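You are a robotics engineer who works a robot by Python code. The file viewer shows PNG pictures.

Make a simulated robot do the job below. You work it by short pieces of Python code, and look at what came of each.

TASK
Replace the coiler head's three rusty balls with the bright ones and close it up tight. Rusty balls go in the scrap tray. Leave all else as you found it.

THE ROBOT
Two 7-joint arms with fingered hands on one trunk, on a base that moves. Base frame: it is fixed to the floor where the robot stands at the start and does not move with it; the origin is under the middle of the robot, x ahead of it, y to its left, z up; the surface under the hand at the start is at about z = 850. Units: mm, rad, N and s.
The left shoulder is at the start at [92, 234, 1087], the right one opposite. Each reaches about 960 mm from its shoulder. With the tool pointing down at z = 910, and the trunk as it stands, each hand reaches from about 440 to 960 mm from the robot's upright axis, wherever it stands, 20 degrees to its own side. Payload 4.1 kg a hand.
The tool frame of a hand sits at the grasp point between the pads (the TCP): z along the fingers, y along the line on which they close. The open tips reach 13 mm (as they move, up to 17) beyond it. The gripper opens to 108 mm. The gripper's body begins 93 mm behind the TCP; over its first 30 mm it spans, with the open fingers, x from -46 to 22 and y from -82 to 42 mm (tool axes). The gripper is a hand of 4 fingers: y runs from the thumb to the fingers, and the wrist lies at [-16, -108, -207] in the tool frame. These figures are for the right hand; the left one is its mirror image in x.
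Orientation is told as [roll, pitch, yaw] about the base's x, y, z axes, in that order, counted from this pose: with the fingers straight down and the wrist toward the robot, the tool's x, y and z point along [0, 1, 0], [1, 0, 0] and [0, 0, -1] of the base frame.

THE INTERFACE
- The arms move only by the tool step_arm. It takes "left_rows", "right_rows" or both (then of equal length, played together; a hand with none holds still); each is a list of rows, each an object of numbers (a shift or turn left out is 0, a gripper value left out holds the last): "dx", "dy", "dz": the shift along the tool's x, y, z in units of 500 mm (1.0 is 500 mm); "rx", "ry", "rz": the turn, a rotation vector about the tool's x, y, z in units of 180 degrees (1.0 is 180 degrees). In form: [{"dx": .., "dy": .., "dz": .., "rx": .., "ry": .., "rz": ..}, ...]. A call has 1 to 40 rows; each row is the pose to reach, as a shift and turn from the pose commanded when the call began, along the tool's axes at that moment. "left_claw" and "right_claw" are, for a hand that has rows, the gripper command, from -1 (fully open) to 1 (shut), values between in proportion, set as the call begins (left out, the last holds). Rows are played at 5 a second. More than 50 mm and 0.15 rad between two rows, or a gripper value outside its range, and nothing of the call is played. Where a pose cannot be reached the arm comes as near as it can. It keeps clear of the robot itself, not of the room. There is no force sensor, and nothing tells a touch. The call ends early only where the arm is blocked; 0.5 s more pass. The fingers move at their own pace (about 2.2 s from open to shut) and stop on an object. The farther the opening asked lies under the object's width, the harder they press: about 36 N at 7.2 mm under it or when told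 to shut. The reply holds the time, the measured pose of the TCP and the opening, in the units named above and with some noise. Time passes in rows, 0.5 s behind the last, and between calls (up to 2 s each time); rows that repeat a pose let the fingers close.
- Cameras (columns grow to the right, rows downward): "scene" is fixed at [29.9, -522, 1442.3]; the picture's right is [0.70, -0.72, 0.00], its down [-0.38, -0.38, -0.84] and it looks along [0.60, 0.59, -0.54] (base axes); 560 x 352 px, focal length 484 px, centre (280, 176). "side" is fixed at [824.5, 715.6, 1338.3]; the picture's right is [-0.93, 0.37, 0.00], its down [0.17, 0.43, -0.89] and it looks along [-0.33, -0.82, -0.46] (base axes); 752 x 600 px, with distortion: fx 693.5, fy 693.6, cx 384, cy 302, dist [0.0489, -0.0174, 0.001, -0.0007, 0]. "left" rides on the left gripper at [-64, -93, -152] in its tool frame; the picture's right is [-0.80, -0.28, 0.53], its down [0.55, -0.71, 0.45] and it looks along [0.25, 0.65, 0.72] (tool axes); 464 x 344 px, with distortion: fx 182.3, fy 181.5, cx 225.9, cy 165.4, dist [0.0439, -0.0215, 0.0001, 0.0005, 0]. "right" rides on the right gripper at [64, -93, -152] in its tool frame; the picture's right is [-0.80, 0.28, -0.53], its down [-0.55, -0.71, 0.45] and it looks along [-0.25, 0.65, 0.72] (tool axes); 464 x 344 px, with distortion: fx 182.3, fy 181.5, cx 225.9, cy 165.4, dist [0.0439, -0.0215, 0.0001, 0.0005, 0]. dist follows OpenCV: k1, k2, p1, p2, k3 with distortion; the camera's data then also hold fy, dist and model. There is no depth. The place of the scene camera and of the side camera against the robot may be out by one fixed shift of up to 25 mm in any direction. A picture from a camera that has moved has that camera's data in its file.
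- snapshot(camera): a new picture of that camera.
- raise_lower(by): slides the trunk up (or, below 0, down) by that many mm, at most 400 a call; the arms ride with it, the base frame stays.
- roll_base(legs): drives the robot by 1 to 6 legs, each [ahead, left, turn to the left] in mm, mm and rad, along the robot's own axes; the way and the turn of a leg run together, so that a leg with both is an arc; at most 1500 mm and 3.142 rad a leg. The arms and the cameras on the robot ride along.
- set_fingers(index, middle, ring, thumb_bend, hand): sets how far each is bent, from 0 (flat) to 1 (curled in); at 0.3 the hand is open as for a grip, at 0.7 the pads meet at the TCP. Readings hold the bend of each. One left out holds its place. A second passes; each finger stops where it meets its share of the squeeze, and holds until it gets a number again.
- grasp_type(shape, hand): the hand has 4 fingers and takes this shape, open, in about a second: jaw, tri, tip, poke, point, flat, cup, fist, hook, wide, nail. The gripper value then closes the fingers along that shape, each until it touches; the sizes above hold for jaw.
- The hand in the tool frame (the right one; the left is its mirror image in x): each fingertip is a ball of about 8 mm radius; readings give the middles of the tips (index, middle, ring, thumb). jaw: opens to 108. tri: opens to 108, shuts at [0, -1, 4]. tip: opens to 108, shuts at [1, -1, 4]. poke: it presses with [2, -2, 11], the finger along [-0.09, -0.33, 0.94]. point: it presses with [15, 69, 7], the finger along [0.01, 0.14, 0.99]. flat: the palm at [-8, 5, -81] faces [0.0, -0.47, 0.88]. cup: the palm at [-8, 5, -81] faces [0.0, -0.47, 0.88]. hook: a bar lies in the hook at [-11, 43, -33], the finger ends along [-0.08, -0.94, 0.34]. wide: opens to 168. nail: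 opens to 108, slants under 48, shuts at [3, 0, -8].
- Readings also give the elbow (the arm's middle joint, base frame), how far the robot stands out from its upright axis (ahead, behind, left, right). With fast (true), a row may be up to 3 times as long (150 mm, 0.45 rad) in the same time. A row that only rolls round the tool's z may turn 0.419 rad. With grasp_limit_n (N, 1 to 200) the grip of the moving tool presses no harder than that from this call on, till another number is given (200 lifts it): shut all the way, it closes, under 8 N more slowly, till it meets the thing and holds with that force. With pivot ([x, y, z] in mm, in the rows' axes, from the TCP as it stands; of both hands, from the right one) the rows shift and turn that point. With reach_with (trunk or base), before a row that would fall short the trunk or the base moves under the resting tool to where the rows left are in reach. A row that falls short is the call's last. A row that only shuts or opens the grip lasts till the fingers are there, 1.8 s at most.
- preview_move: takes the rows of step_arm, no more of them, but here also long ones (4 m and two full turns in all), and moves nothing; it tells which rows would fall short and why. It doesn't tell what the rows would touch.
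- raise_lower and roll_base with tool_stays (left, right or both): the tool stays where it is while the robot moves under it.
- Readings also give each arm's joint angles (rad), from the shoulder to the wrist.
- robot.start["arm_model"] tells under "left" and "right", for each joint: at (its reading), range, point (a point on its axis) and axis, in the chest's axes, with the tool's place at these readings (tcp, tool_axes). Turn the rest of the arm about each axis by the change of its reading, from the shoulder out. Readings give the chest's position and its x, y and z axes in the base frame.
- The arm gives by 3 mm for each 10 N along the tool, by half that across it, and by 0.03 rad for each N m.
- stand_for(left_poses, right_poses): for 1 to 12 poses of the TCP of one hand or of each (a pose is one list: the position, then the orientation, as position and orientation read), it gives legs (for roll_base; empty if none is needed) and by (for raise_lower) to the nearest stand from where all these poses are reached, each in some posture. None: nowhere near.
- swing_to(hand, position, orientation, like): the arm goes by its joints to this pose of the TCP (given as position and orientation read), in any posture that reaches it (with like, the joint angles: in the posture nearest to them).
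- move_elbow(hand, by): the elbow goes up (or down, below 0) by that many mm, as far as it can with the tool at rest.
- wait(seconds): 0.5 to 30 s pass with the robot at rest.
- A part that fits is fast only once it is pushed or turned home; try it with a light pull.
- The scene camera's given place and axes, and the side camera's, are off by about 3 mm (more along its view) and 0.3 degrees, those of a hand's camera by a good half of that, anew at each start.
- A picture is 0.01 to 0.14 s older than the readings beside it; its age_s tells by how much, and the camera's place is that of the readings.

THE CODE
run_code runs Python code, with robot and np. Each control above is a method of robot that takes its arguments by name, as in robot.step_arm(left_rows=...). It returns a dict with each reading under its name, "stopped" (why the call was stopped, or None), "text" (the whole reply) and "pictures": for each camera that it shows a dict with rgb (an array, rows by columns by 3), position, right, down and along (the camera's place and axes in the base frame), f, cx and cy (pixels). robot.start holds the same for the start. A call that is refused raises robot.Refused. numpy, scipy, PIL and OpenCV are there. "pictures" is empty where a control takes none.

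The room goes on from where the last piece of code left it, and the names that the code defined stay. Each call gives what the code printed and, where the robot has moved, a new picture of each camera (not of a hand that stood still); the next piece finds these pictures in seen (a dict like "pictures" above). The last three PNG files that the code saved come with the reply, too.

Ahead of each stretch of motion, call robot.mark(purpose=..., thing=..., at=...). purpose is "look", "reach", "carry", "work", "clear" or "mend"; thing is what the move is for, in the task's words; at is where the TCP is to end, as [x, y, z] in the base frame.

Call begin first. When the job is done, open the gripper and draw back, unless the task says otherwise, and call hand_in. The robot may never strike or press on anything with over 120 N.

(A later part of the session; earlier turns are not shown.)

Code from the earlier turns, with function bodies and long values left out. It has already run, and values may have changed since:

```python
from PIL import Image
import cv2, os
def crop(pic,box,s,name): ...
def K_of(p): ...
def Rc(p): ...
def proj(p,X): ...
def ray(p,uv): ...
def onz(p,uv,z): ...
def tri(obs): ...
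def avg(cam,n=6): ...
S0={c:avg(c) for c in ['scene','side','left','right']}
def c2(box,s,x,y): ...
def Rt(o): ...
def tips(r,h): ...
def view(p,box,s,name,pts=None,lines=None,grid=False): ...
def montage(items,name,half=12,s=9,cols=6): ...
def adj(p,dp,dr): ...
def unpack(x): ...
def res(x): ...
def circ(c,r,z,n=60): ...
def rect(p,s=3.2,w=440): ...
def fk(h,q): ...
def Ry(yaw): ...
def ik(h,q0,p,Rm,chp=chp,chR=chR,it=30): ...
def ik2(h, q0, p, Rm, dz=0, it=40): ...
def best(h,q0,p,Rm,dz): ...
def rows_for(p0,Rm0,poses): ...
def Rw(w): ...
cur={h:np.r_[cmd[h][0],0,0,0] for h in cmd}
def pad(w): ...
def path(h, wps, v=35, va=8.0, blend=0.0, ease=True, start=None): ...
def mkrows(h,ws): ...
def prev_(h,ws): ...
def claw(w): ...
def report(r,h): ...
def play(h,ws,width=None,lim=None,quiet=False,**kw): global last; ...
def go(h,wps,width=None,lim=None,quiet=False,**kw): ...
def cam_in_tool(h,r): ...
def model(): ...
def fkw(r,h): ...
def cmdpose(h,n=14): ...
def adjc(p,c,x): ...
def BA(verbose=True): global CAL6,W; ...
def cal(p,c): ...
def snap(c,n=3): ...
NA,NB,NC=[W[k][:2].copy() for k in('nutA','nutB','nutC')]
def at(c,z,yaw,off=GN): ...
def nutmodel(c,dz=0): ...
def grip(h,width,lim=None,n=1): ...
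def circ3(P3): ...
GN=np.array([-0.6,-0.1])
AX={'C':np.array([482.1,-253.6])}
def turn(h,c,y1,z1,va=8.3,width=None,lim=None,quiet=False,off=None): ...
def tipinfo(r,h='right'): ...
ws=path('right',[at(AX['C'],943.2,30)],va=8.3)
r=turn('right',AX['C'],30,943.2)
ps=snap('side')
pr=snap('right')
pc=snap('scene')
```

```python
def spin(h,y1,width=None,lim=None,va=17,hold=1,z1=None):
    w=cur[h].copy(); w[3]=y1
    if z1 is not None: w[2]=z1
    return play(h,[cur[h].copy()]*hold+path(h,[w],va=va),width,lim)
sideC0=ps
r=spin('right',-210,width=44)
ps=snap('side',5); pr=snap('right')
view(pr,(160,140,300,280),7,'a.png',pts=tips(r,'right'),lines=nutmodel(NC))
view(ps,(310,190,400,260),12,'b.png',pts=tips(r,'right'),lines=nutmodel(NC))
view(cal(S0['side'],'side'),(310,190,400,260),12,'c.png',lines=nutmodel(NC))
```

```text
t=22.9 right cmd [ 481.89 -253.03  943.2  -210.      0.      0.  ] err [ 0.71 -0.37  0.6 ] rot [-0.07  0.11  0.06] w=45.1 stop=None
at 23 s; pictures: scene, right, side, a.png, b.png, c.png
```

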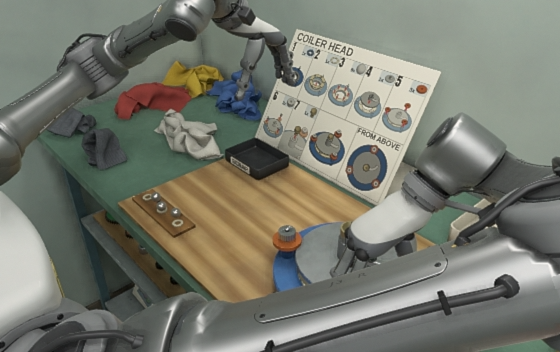

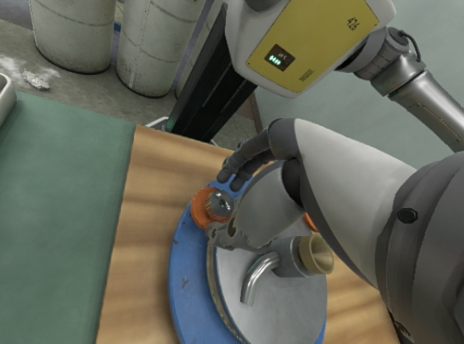

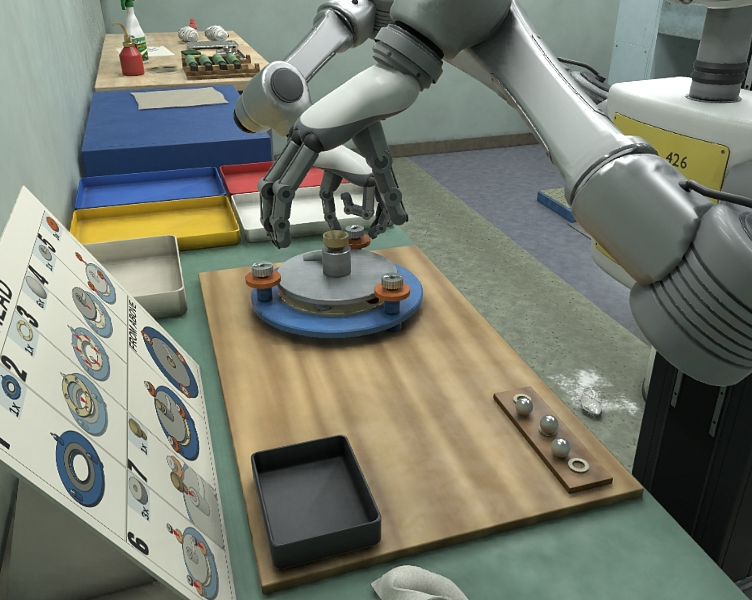

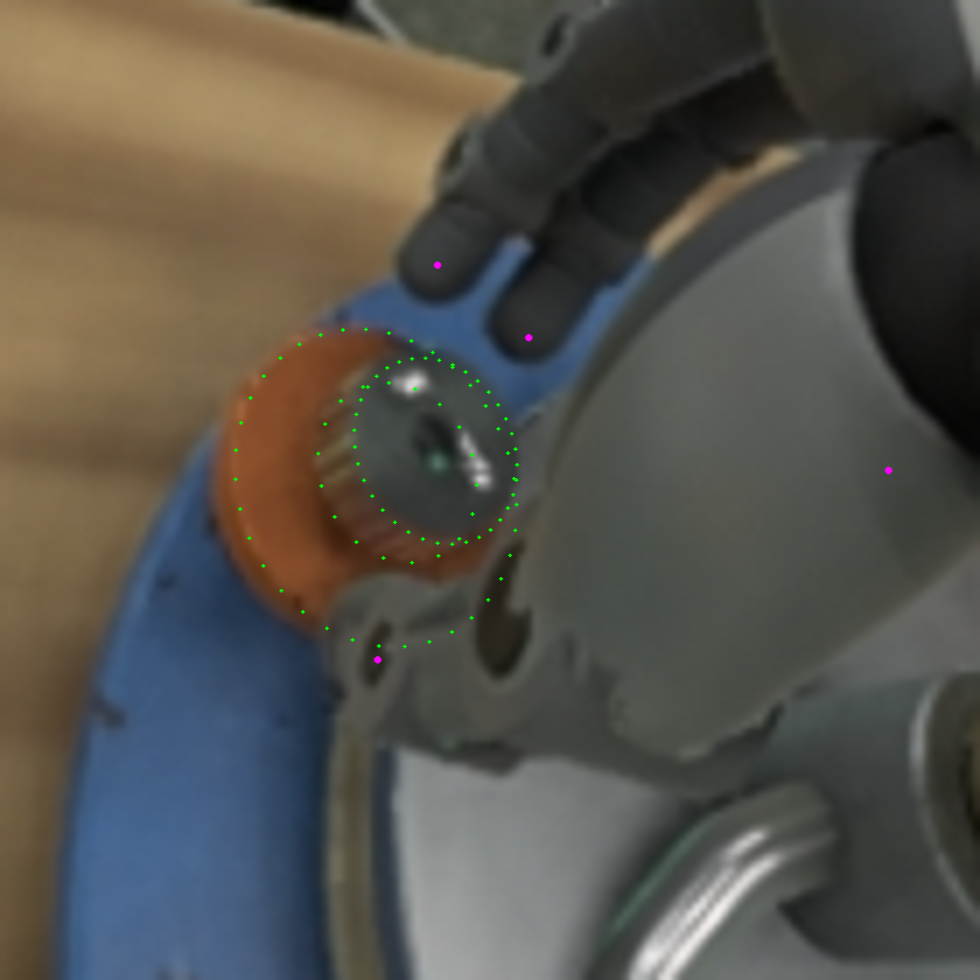

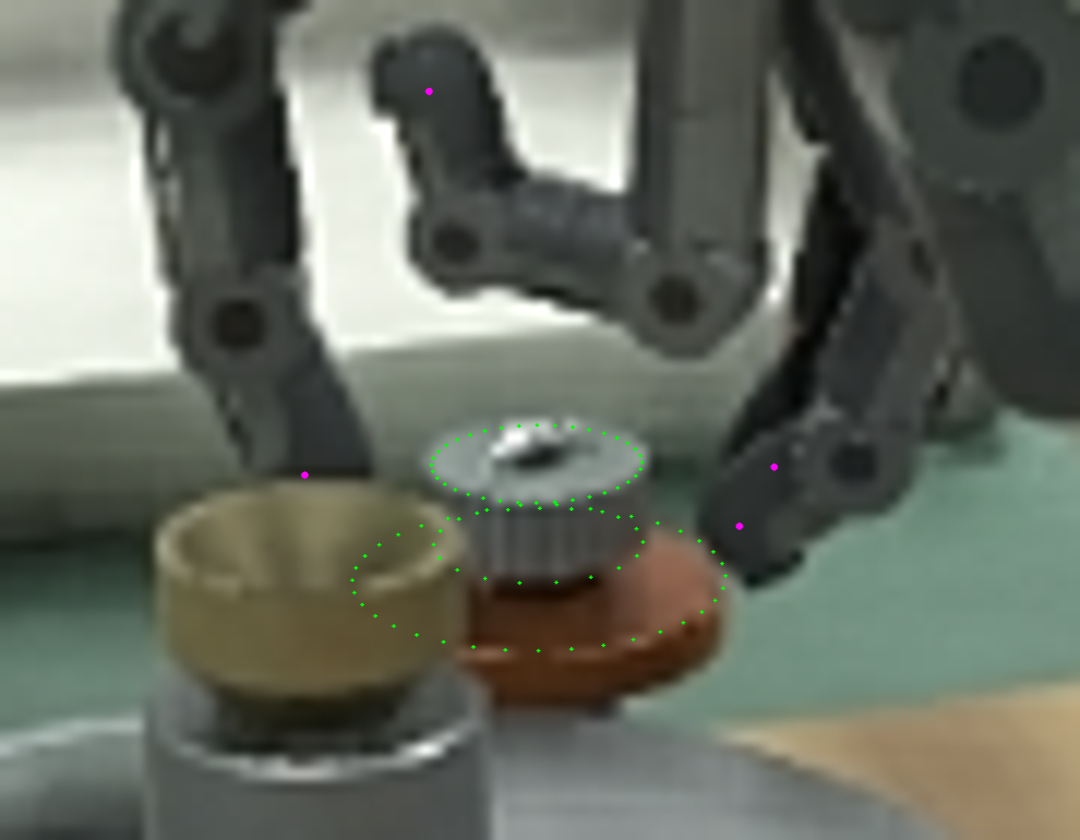

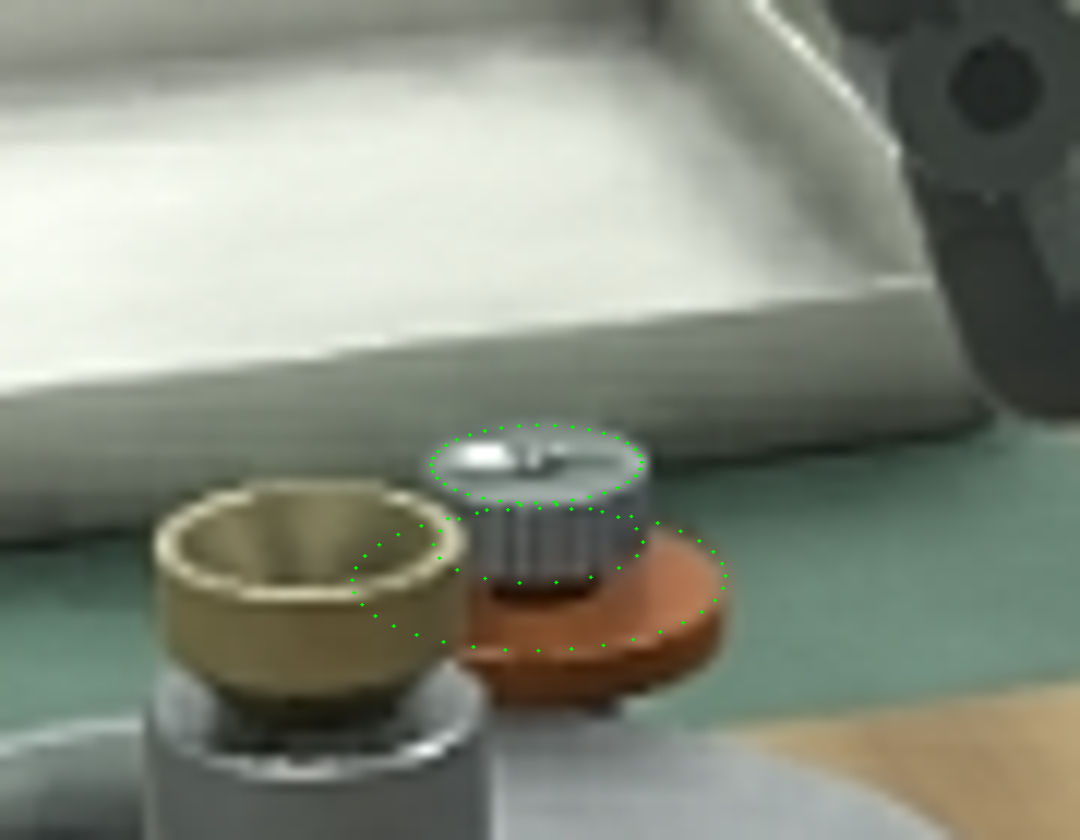

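```python
def stroke(h,c,y1,z1,lim=25,va=8.3,pull=0,hold=1):
    y0=cur[h][3]; z0=cur[h][2]
    ws=path(h,[np.r_[cur[h][:2],z1,y1]],va=va)
    e0=cur[h][:2]-at(c,z0,y0,GN)[:2]; out=[cur[h].copy()]*hold
    for i,w in enumerate(ws):
        q=at(c,w[2],w[3],GN); q[:2]+=e0*max(0,1-(i+1)/4); q[2]+=pull*np.clip((i+1-(len(ws)-6))/6,0,1); out.append(q)
    return play(h,out,0,lim)
def look(r,c,dz=0,h='right',box=None):
    ps=snap('side'); pr=snap(h)
    u=proj(ps,np.r_[c[:2],940])[0]
    a=view(pr,(170,160,270,260),7,None,pts=tips(r,h),lines=nutmodel(c,dz))
    b=view(ps,(u[0]-35,u[1]-35,u[0]+35,u[1]+35),10,None,lines=nutmodel(c,dz))
    return np.hstack([a,b])
r=stroke('right',AX['C'],30,943.9,pull=2.5); tipinfo(r)
Image.fromarray(look(r,NC,1.3)).save('a.png')
```

```text
t=30.6 right cmd [ 481.89 -253.03  946.4    30.      0.      0.  ] err [ 0.31 -0.07 -1.1 ] rot [ 0.1  -0.4  -0.09] w=19.9 stop=None
   tips [[9.9, 15.8, 4.1], [-9.3, 16.1, 4.3], [-0.7, -20.1, 3.1]] axis tool [ 0.04 -0.8 ] world (array([ 481.51, -253.46]), np.float64(19.31421700294625))
at 31 s; pictures: scene, right, side, a.png
```

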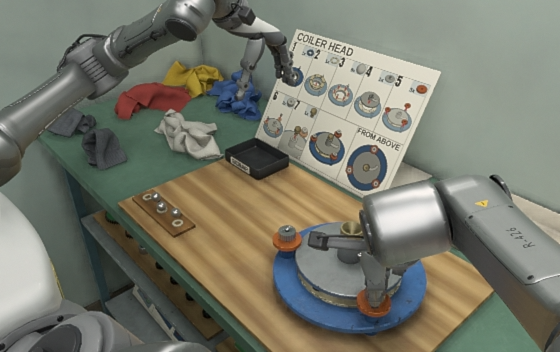

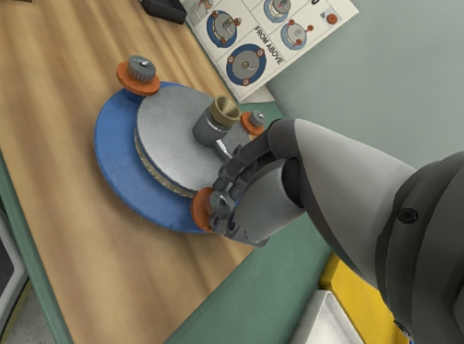

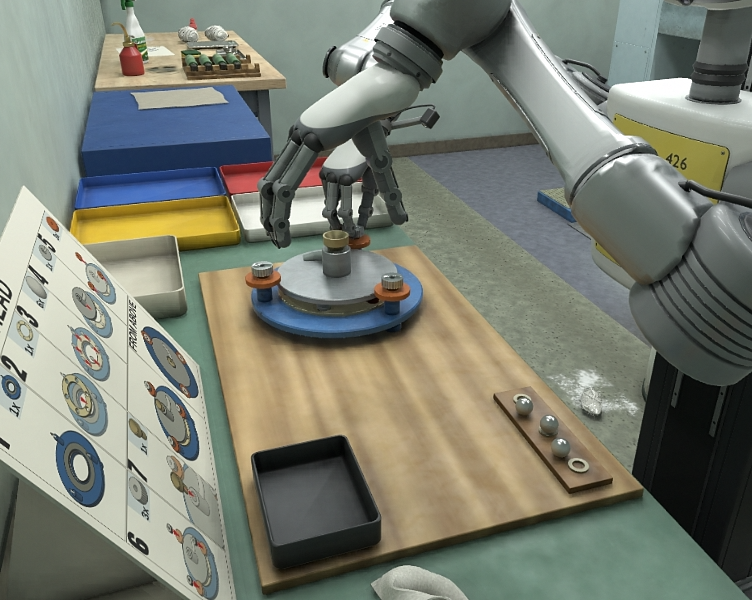

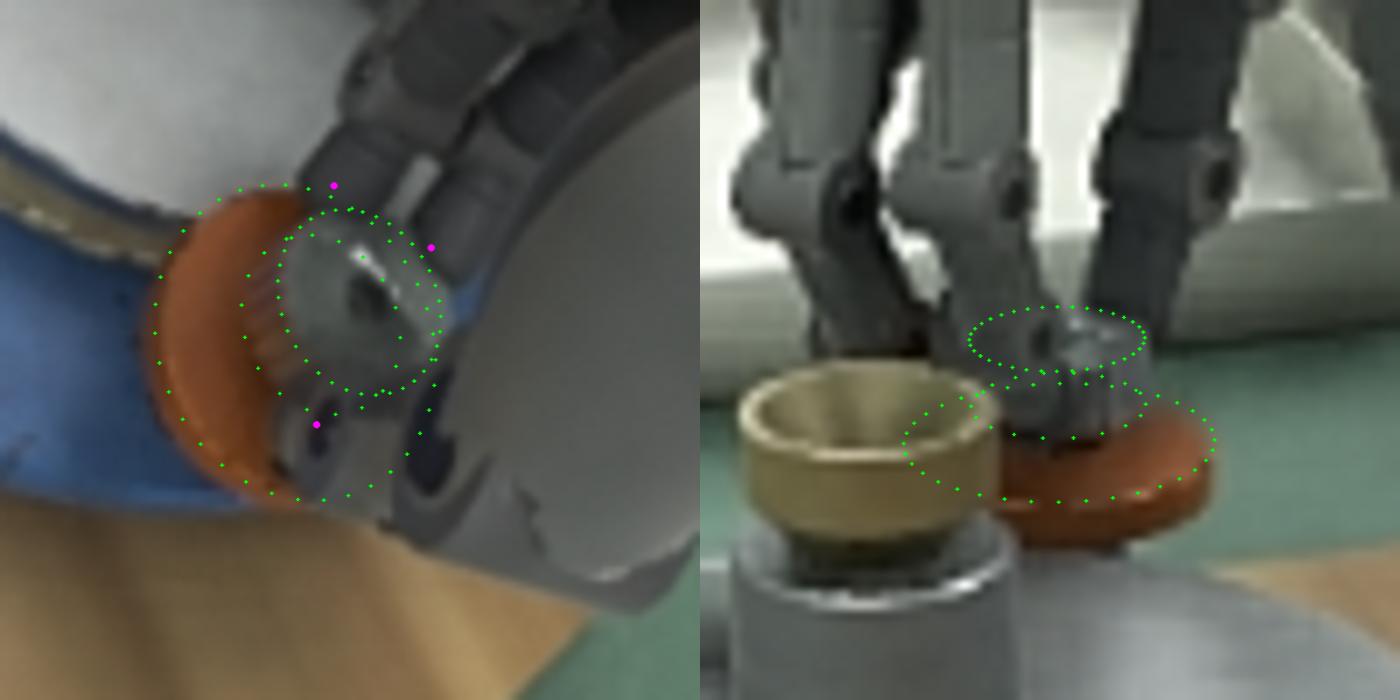

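```python
print(prev_('right',path('right',[np.r_[cur['right'][:2],944,-270]],va=8.3)))
def back(h,y1,z1,width=44,va=17):
    # open, settle to grip height while opening, then a pure roll
    w0=cur[h].copy(); w1=w0.copy(); w1[2]=z1; w2=w1.copy(); w2[3]=y1
    return play(h,[w0,w1]+path(h,[w2],va=va,start=w1),width)
turned={'C':480}
r=back('right',-270,942.3+turned['C']/360)
turned['C']+=300
r=stroke('right',AX['C'],30,942.3+turned['C']/360,pull=3); tipinfo(r)
Image.fromarray(look(r,NC,turned['C']/360)).save('a.png')
```

```text
every row is in reach
t=36.4 right cmd [ 481.89 -253.03  943.63 -270.      0.      0.  ] err [ 1.01 -0.97 -0.03] rot [-0.11 -0.06  0.01] w=44.0 stop=None
t=45.5 right cmd [ 481.89 -253.03  947.47   30.      0.      0.  ] err [-1.09 -1.17 -2.07] rot [0.31 0.04 0.08] w=19.6 stop=None
   tips [[9.8, 16.3, 3.6], [-8.2, 16.8, 3.9], [-1.2, -18.8, 2.5]] axis tool [ 0.34 -0.01] world (array([ 480.62, -253.89]), np.float64(18.85514492840667))
at 45 s; pictures: scene, side, a.png
```

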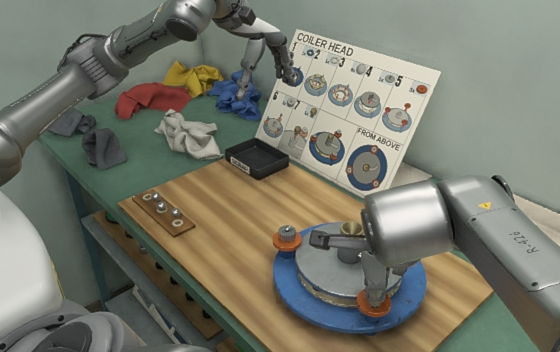

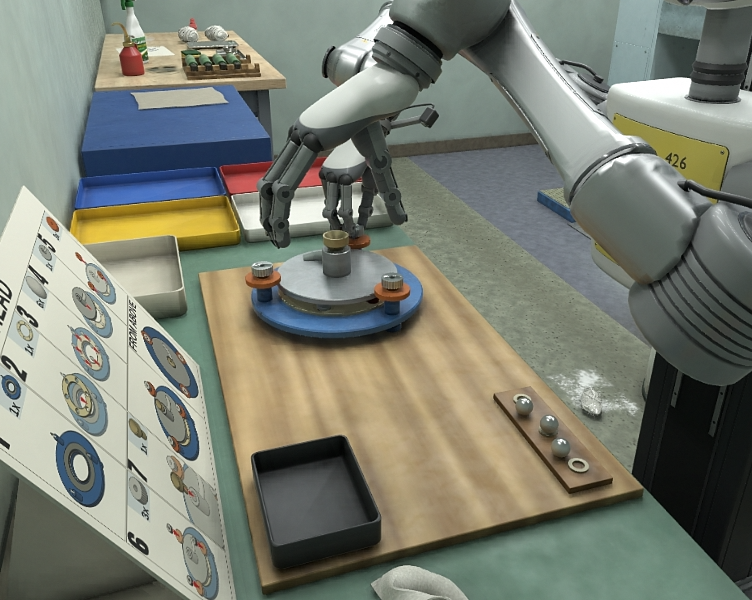

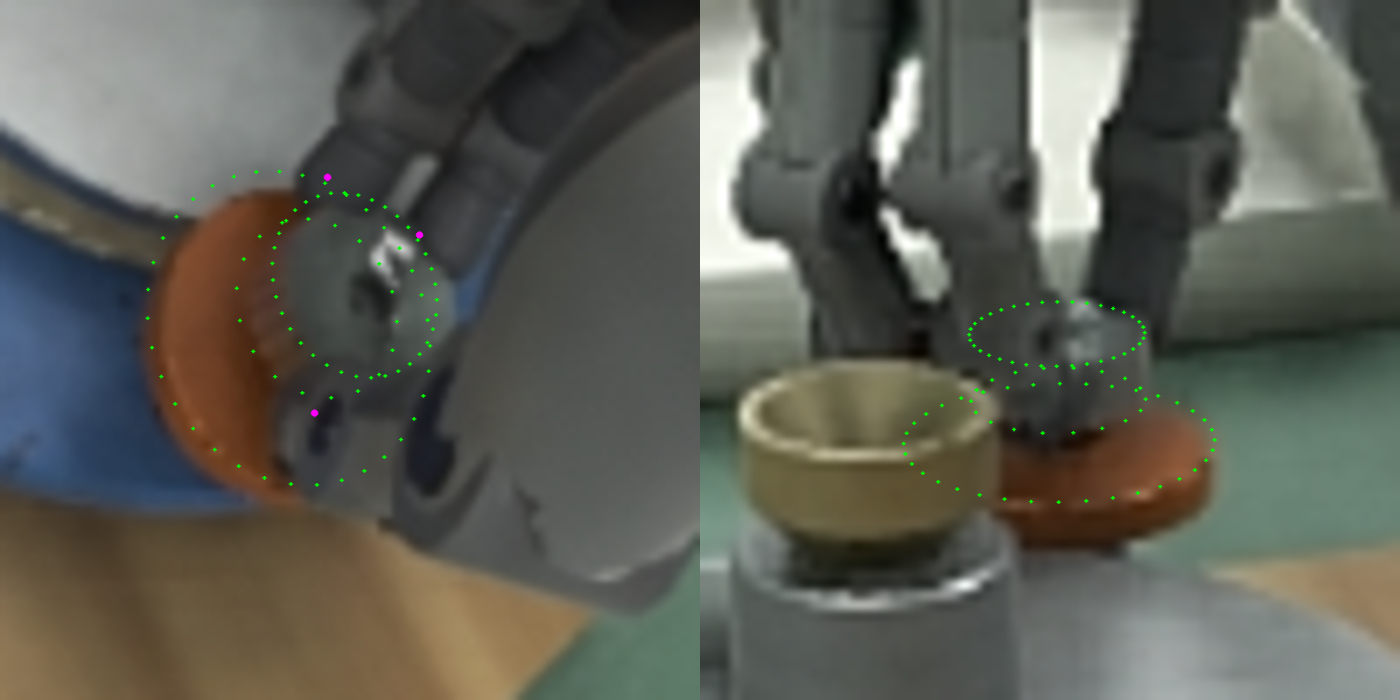

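```python
def zerr(r,h='right'):
    p=robot.snapshot(camera=h)['pictures'][h]
    z2=p['position'][2]-151.3
    return r[h+'_position'][2]-cur[h][2], z2-cur[h][2]
ims=[]
for i in range(2):
    r=back('right',-270,942.3+turned['C']/360)
    turned['C']+=300
    r=stroke('right',AX['C'],30,942.3+turned['C']/360,pull=3); tipinfo(r)
    ze=zerr(r); print(turned,ze)
    ims.append(look(r,NC,turned['C']/360))
    if np.mean(ze)>-1.0: break
Image.fromarray(np.vstack(ims)).save('a.png')
```

```text
t=51.6 right cmd [ 481.89 -253.03  944.47 -270.      0.      0.  ] err [-0.89 -1.07  0.53] rot [-0.11  0.17 -0.1 ] w=44.5 stop=None
t=61.0 right cmd [ 481.89 -253.03  948.3    30.      0.      0.  ] err [ 0.71  0.23 -2.4 ] rot [ 0.19 -0.09  0.14] w=19.2 stop=None
   tips [[9.8, 17.0, 3.7], [-9.2, 17.0, 5.0], [-1.0, -18.9, 2.4]] axis tool [0.3  0.28] world (array([ 482.7 , -252.39]), np.float64(19.22972683898314))
{'C': 1080} (np.float64(-2.3999999999999773), np.float64(-2.8999999999998636))
t=66.8 right cmd [ 481.89 -253.03  945.3  -270.      0.      0.  ] err [-1.49 -0.17  0.  ] rot [ 0.17  0.29 -0.22] w=44.7 stop=None
t=76.1 right cmd [ 481.89 -253.03  949.13   30.      0.      0.  ] err [ 0.11 -0.87 -0.83] rot [-0.04 -0.62  0.14] w=18.1 stop=None
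   tips [[9.4, 17.0, 4.2], [-7.9, 17.5, 5.2], [-0.6, -20.2, 3.6]] axis tool [ 0.24 -0.48] world (array([ 481.52, -253.95]), np.float64(19.74122059794385))
{'C': 1380} (np.float64(-0.8333333333333712), np.float64(-3.233333333333235))
at 76 s; pictures: scene, side, a.png
```

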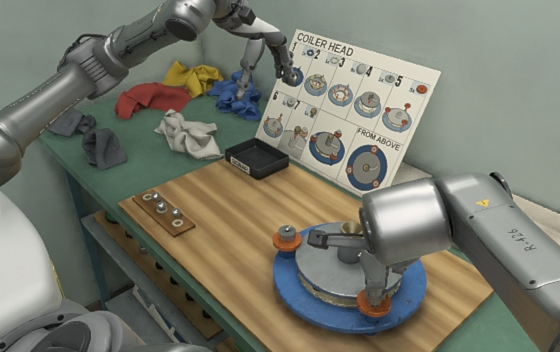

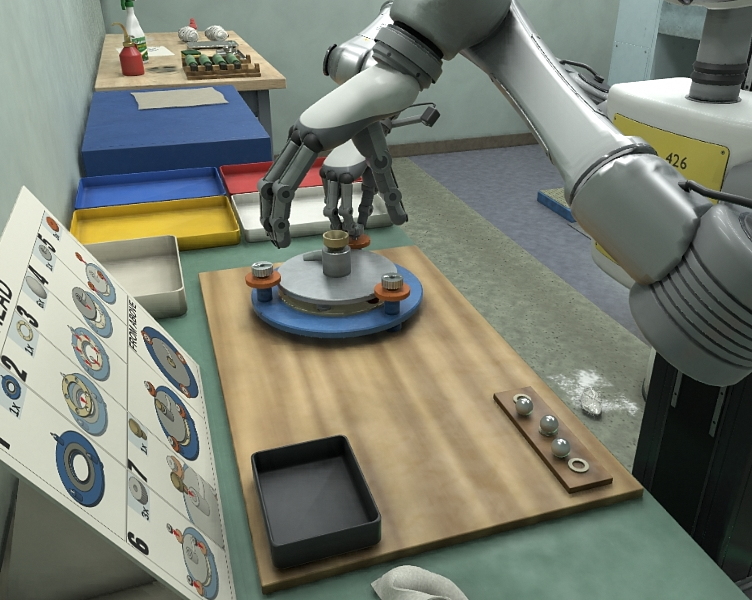

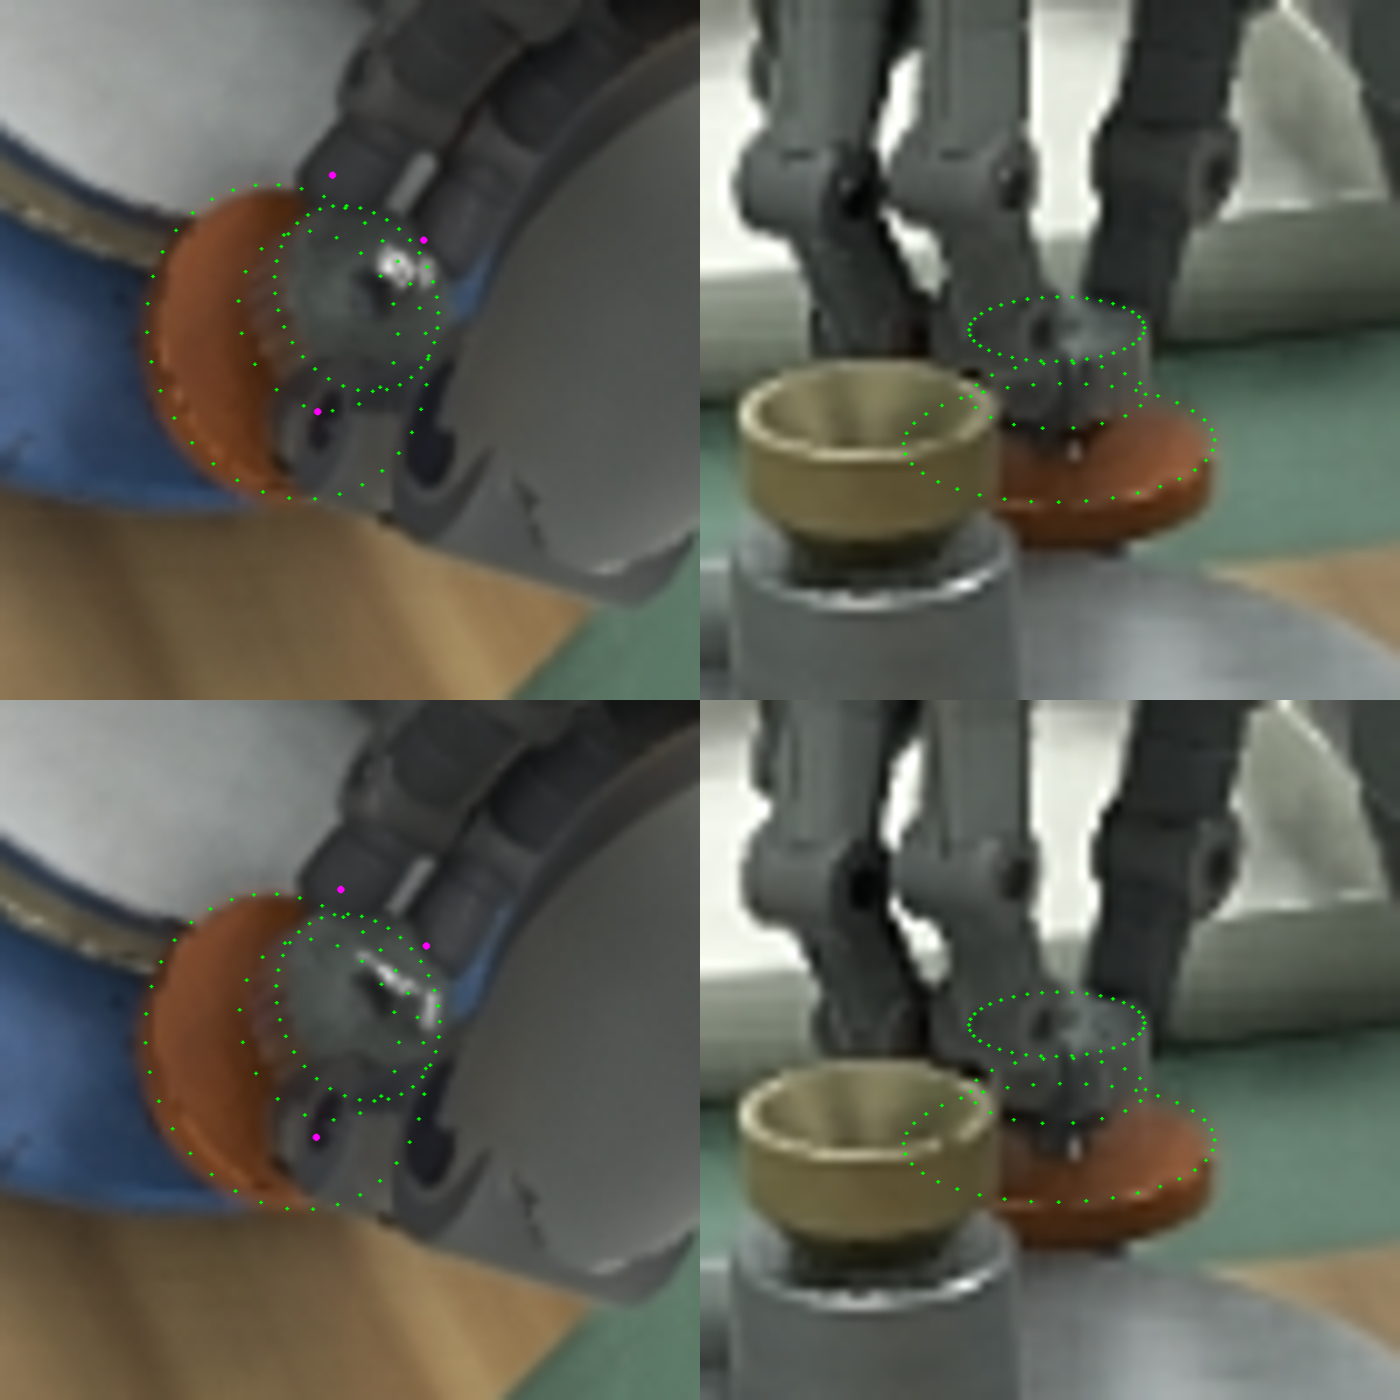

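```python
def gray(p): return cv2.cvtColor(p['rgb'],cv2.COLOR_RGB2GRAY).astype(np.float32)
def shift(p0,p1,box,rng=6):
    x0,y0,x1,y1=[int(round(b)) for b in box]; s=8
    g0=cv2.resize(gray(p0)[y0:y1,x0:x1],None,fx=s,fy=s,interpolation=cv2.INTER_CUBIC)
    g1=cv2.resize(gray(p1)[y0-rng:y1+rng,x0-rng:x1+rng],None,fx=s,fy=s,interpolation=cv2.INTER_CUBIC)
    m=cv2.matchTemplate(g1,g0,cv2.TM_CCOEFF_NORMED); _,mx,_,loc=cv2.minMaxLoc(m)
    return np.array(loc)/s-rng,mx
def rise(p0,p1,c,z):
    u=proj(p0,np.r_[c[:2],z+25])[0]; d,mx=shift(p0,p1,(u[0]-28,u[1]-14,u[0]+20,u[1]+8))
    k=(proj(p0,np.r_[c[:2],z+26])[0]-u)[1]
    return round(d[1]/k,2),round(mx,2)
def stroke2(h,y1,lim=25,va=13,pull=0):
    w0=cur[h].copy(); w1=w0.copy(); w1[3]=y1
    ws=[w0]+path(h,[w1],va=va)
    if pull:
        w2=ws[-1].copy(); w2[2]+=pull; ws[-1][2]+=pull/2; ws.append(w2)
    return play(h,ws,0,lim)
ref=snap('side',4); ims=[]
for i in range(3):
    r=back('right',-270,942.7+turned['C']/360,va=19)
    turned['C']+=300
    r=stroke2('right',30,pull=3.4); tipinfo(r)
    new=snap('side',4); dz=rise(ref,new,NC,946); ref=new
    print(turned,zerr(r),'rise',dz)
    ims.append(look(r,NC,turned['C']/360))
    if dz[0]>1.8: break
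Image.fromarray(np.vstack(ims[-2:])).save('a.png')
```

```text
t=81.5 right cmd [ 481.89 -253.03  946.53 -270.      0.      0.  ] err [-0.19 -0.57  0.87] rot [0.06 0.23 0.07] w=45.5 stop=None
t=88.2 right cmd [ 481.89 -253.03  949.93   30.      0.      0.  ] err [-0.99 -0.27 -0.13] rot [-0.06  0.1  -0.21] w=17.6 stop=None
   tips [[10.8, 16.1, 5.4], [-9.2, 17.2, 4.2], [-0.8, -20.4, 3.0]] axis tool [-0.14 -0.52] world (array([ 480.52, -253.69]), np.float64(19.893983696131794))
{'C': 1680} (np.float64(-0.13333333333343944), np.float64(0.466666666666697)) rise (np.float64(1.46), 0.91)
t=93.6 right cmd [ 481.89 -253.03  947.37 -270.      0.      0.  ] err [ 0.81 -0.37 -0.17] rot [-0.11  0.29  0.07] w=44.1 stop=None
t=100.5 right cmd [ 481.89 -253.03  950.77   30.      0.      0.  ] err [-0.49 -1.17 -1.27] rot [ 0.09 -0.28  0.08] w=18.9 stop=None
   tips [[10.0, 17.4, 3.8], [-10.4, 16.0, 4.3], [-0.8, -20.1, 3.7]] axis tool [ 0.97 -0.3 ] world (array([ 480.67, -253.51]), np.float64(19.875504264091052))
{'C': 1980} (np.float64(-1.2666666666666515), np.float64(-1.066666666666606)) rise (np.float64(1.04), 0.96)
t=106.0 right cmd [ 481.89 -253.03  948.2  -270.      0.      0.  ] err [ 0.01 -0.07 -0.5 ] rot [ 0.    0.34 -0.22] w=44.5 stop=None
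t=113.1 right cmd [ 481.89 -253.03  951.6    30.      0.      0.  ] err [-1.59 -0.37 -0.6 ] rot [ 0.06 -0.1   0.25] w=18.3 stop=None
   tips [[10.2, 15.9, 4.9], [-10.1, 16.2, 4.1], [-1.3, -19.9, 3.4]] axis tool [-0.19 -0.51] world (array([ 479.97, -253.82]), np.float64(19.424486930588664))
{'C': 2280} (np.float64(-0.6000000000000227), np.float64(-0.4999999999998863)) rise (np.float64(0.83), 0.96)
at 113 s; pictures: scene, right, side, a.png
```

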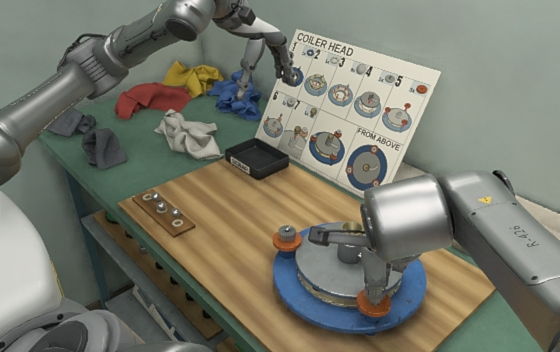

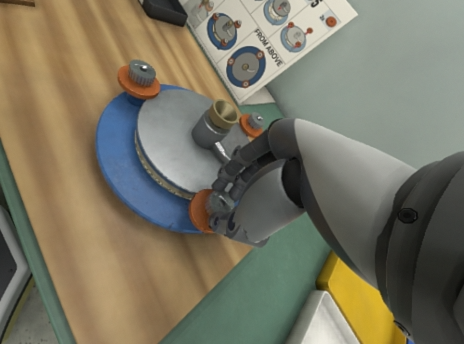

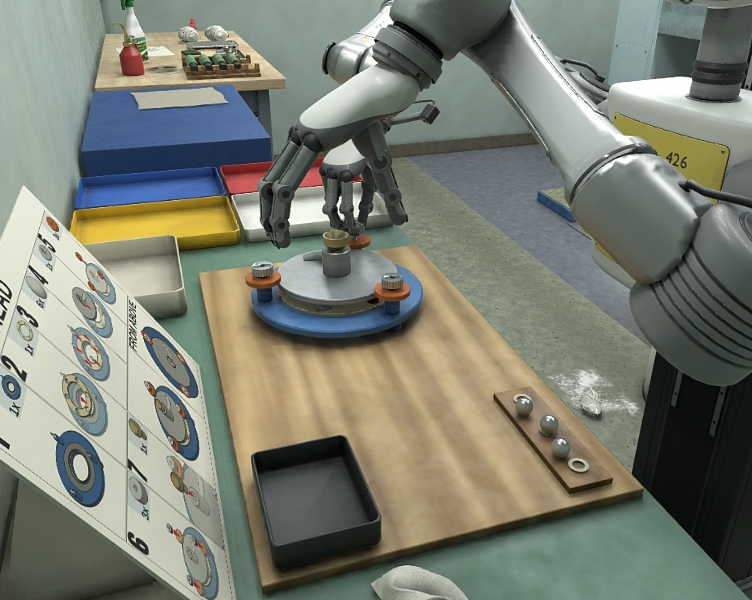

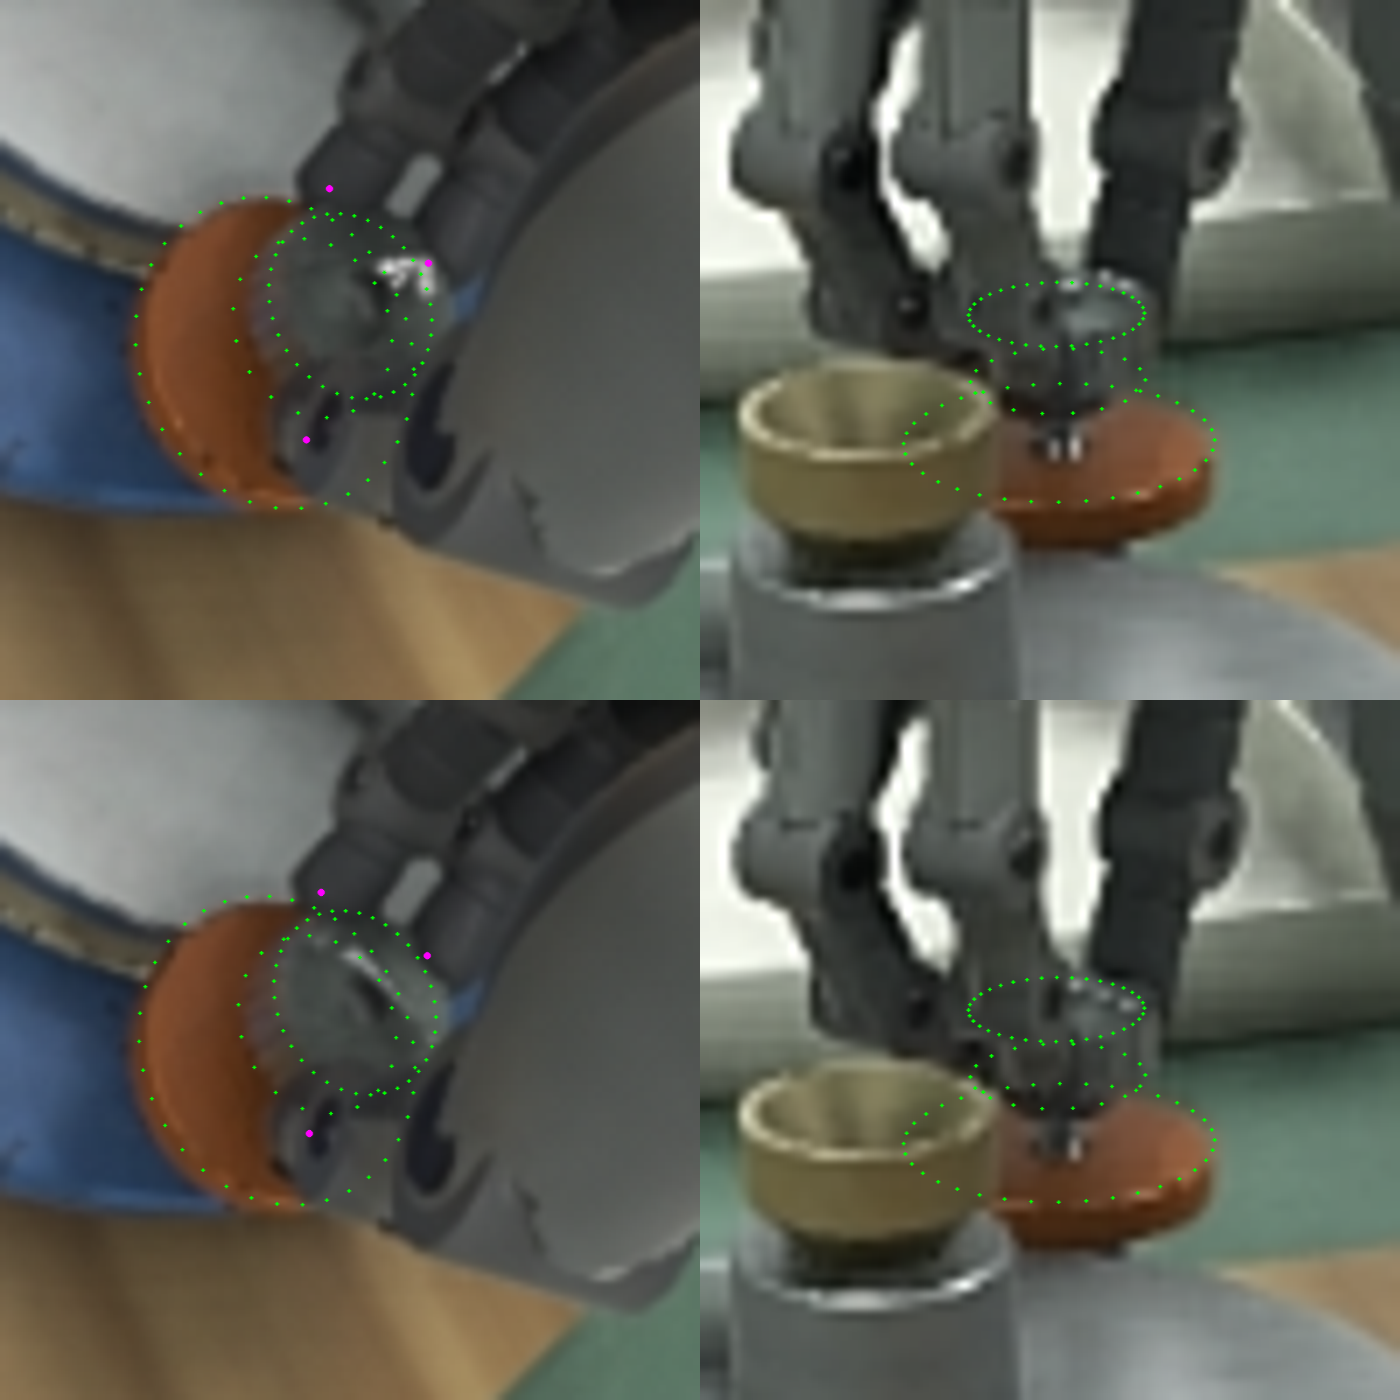

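```python
def ortho(p,z,x0,x1,y0,y1,s=1.5,step=50):
    ys=np.arange(y1,y0,-1/s); xs=np.arange(x1,x0,-1/s)
    Y,Xg=np.meshgrid(ys,xs); Pw=np.c_[Xg.ravel(),Y.ravel(),np.full(Xg.size,z)]
    uv=proj(p,Pw).reshape(Xg.shape+(2,)).astype(np.float32)
    Yc=(Pw-p['position'])@Rc(p).T; bad=((Yc[:,2]<=0)|(np.hypot(Yc[:,0],Yc[:,1])>1.75*Yc[:,2])).reshape(Xg.shape); uv[bad]=-10
    im=cv2.remap(p['rgb'],uv[...,0],uv[...,1],cv2.INTER_CUBIC)
    for x in range(int(np.ceil(x0/step)*step),int(x1),step):
        v=int((x1-x)*s); cv2.line(im,(0,v),(12,v),(255,255,0),1); cv2.putText(im,str(x),(14,v+4),0,.4,(255,255,0),1)
        for y in range(int(np.ceil(y0/step)*step),int(y1),step):
            u=int((y1-y)*s); cv2.drawMarker(im,(u,v),(255,255,0),0,5); cv2.putText(im,str(y),(u-12,12),0,.4,(255,255,0),1)
    return im
Image.fromarray(ortho(cal(S0['right'],'right'),850,280,900,-700,100)).save('a.png')
Image.fromarray(ortho(cal(S0['side'],'side'),862,300,850,-600,400,s=1.4)).save('b.png')
```

```text
at 113 s; pictures: a.png, b.png
```

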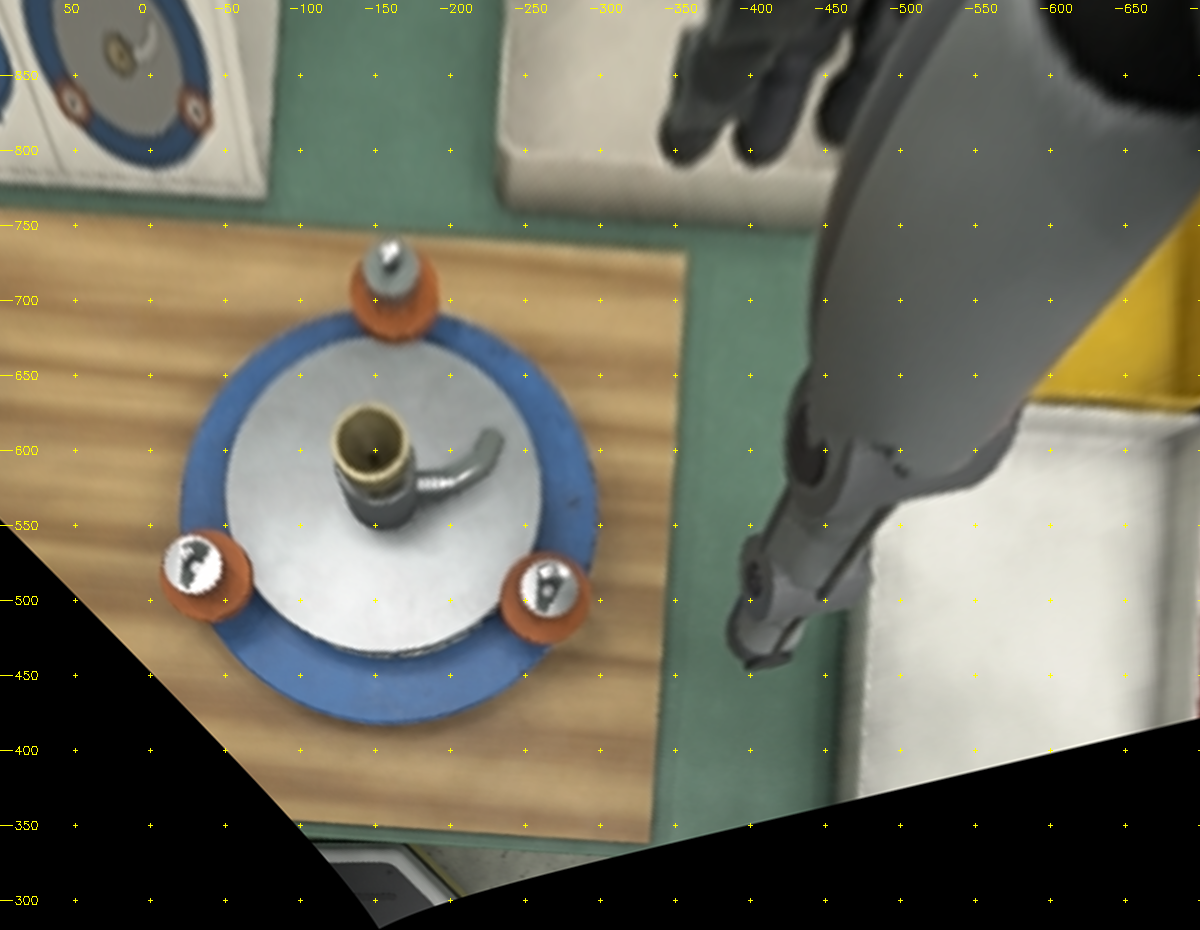

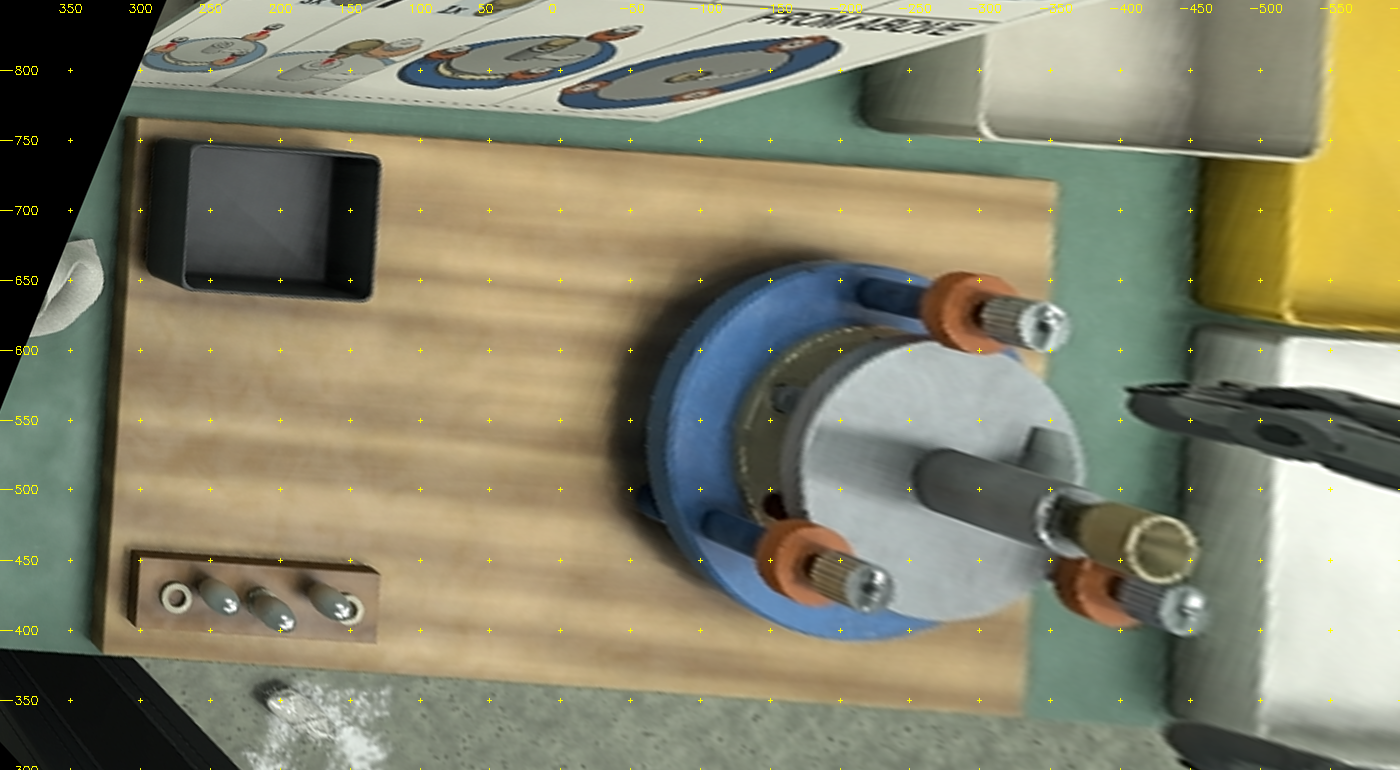

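```python
SPOT={'nC':np.array([386.,-291.]),'nB':np.array([682.,-305.]),'nA':np.array([442.,28.]),'wC':np.array([455.,-393.]),'wB':np.array([640.,-403.]),'wA':np.array([462.,92.])}
robot.mark(purpose='carry',thing='thumb nut (front right)',at=[386.,-291.,878.])
w=cur['right'].copy(); w[2]+=9
r=go('right',[w],v=4); tipinfo(r)
Image.fromarray(look(r,NC,16.2)).save('a.png')
```

```text
t=114.4 right cmd [ 481.89 -253.03  960.6    30.      0.      0.  ] err [ 0.61 -1.17  0.3 ] rot [0.02 0.08 0.14] w=19.6 stop=None
   tips [[9.4, 16.3, 4.3], [-8.8, 15.8, 3.7], [-1.5, -21.1, 2.7]] axis tool [ 0.78 -1.48] world (array([ 480.83, -254.26]), np.float64(19.755106563517238))
at 114 s; pictures: scene, right, side, a.png
```

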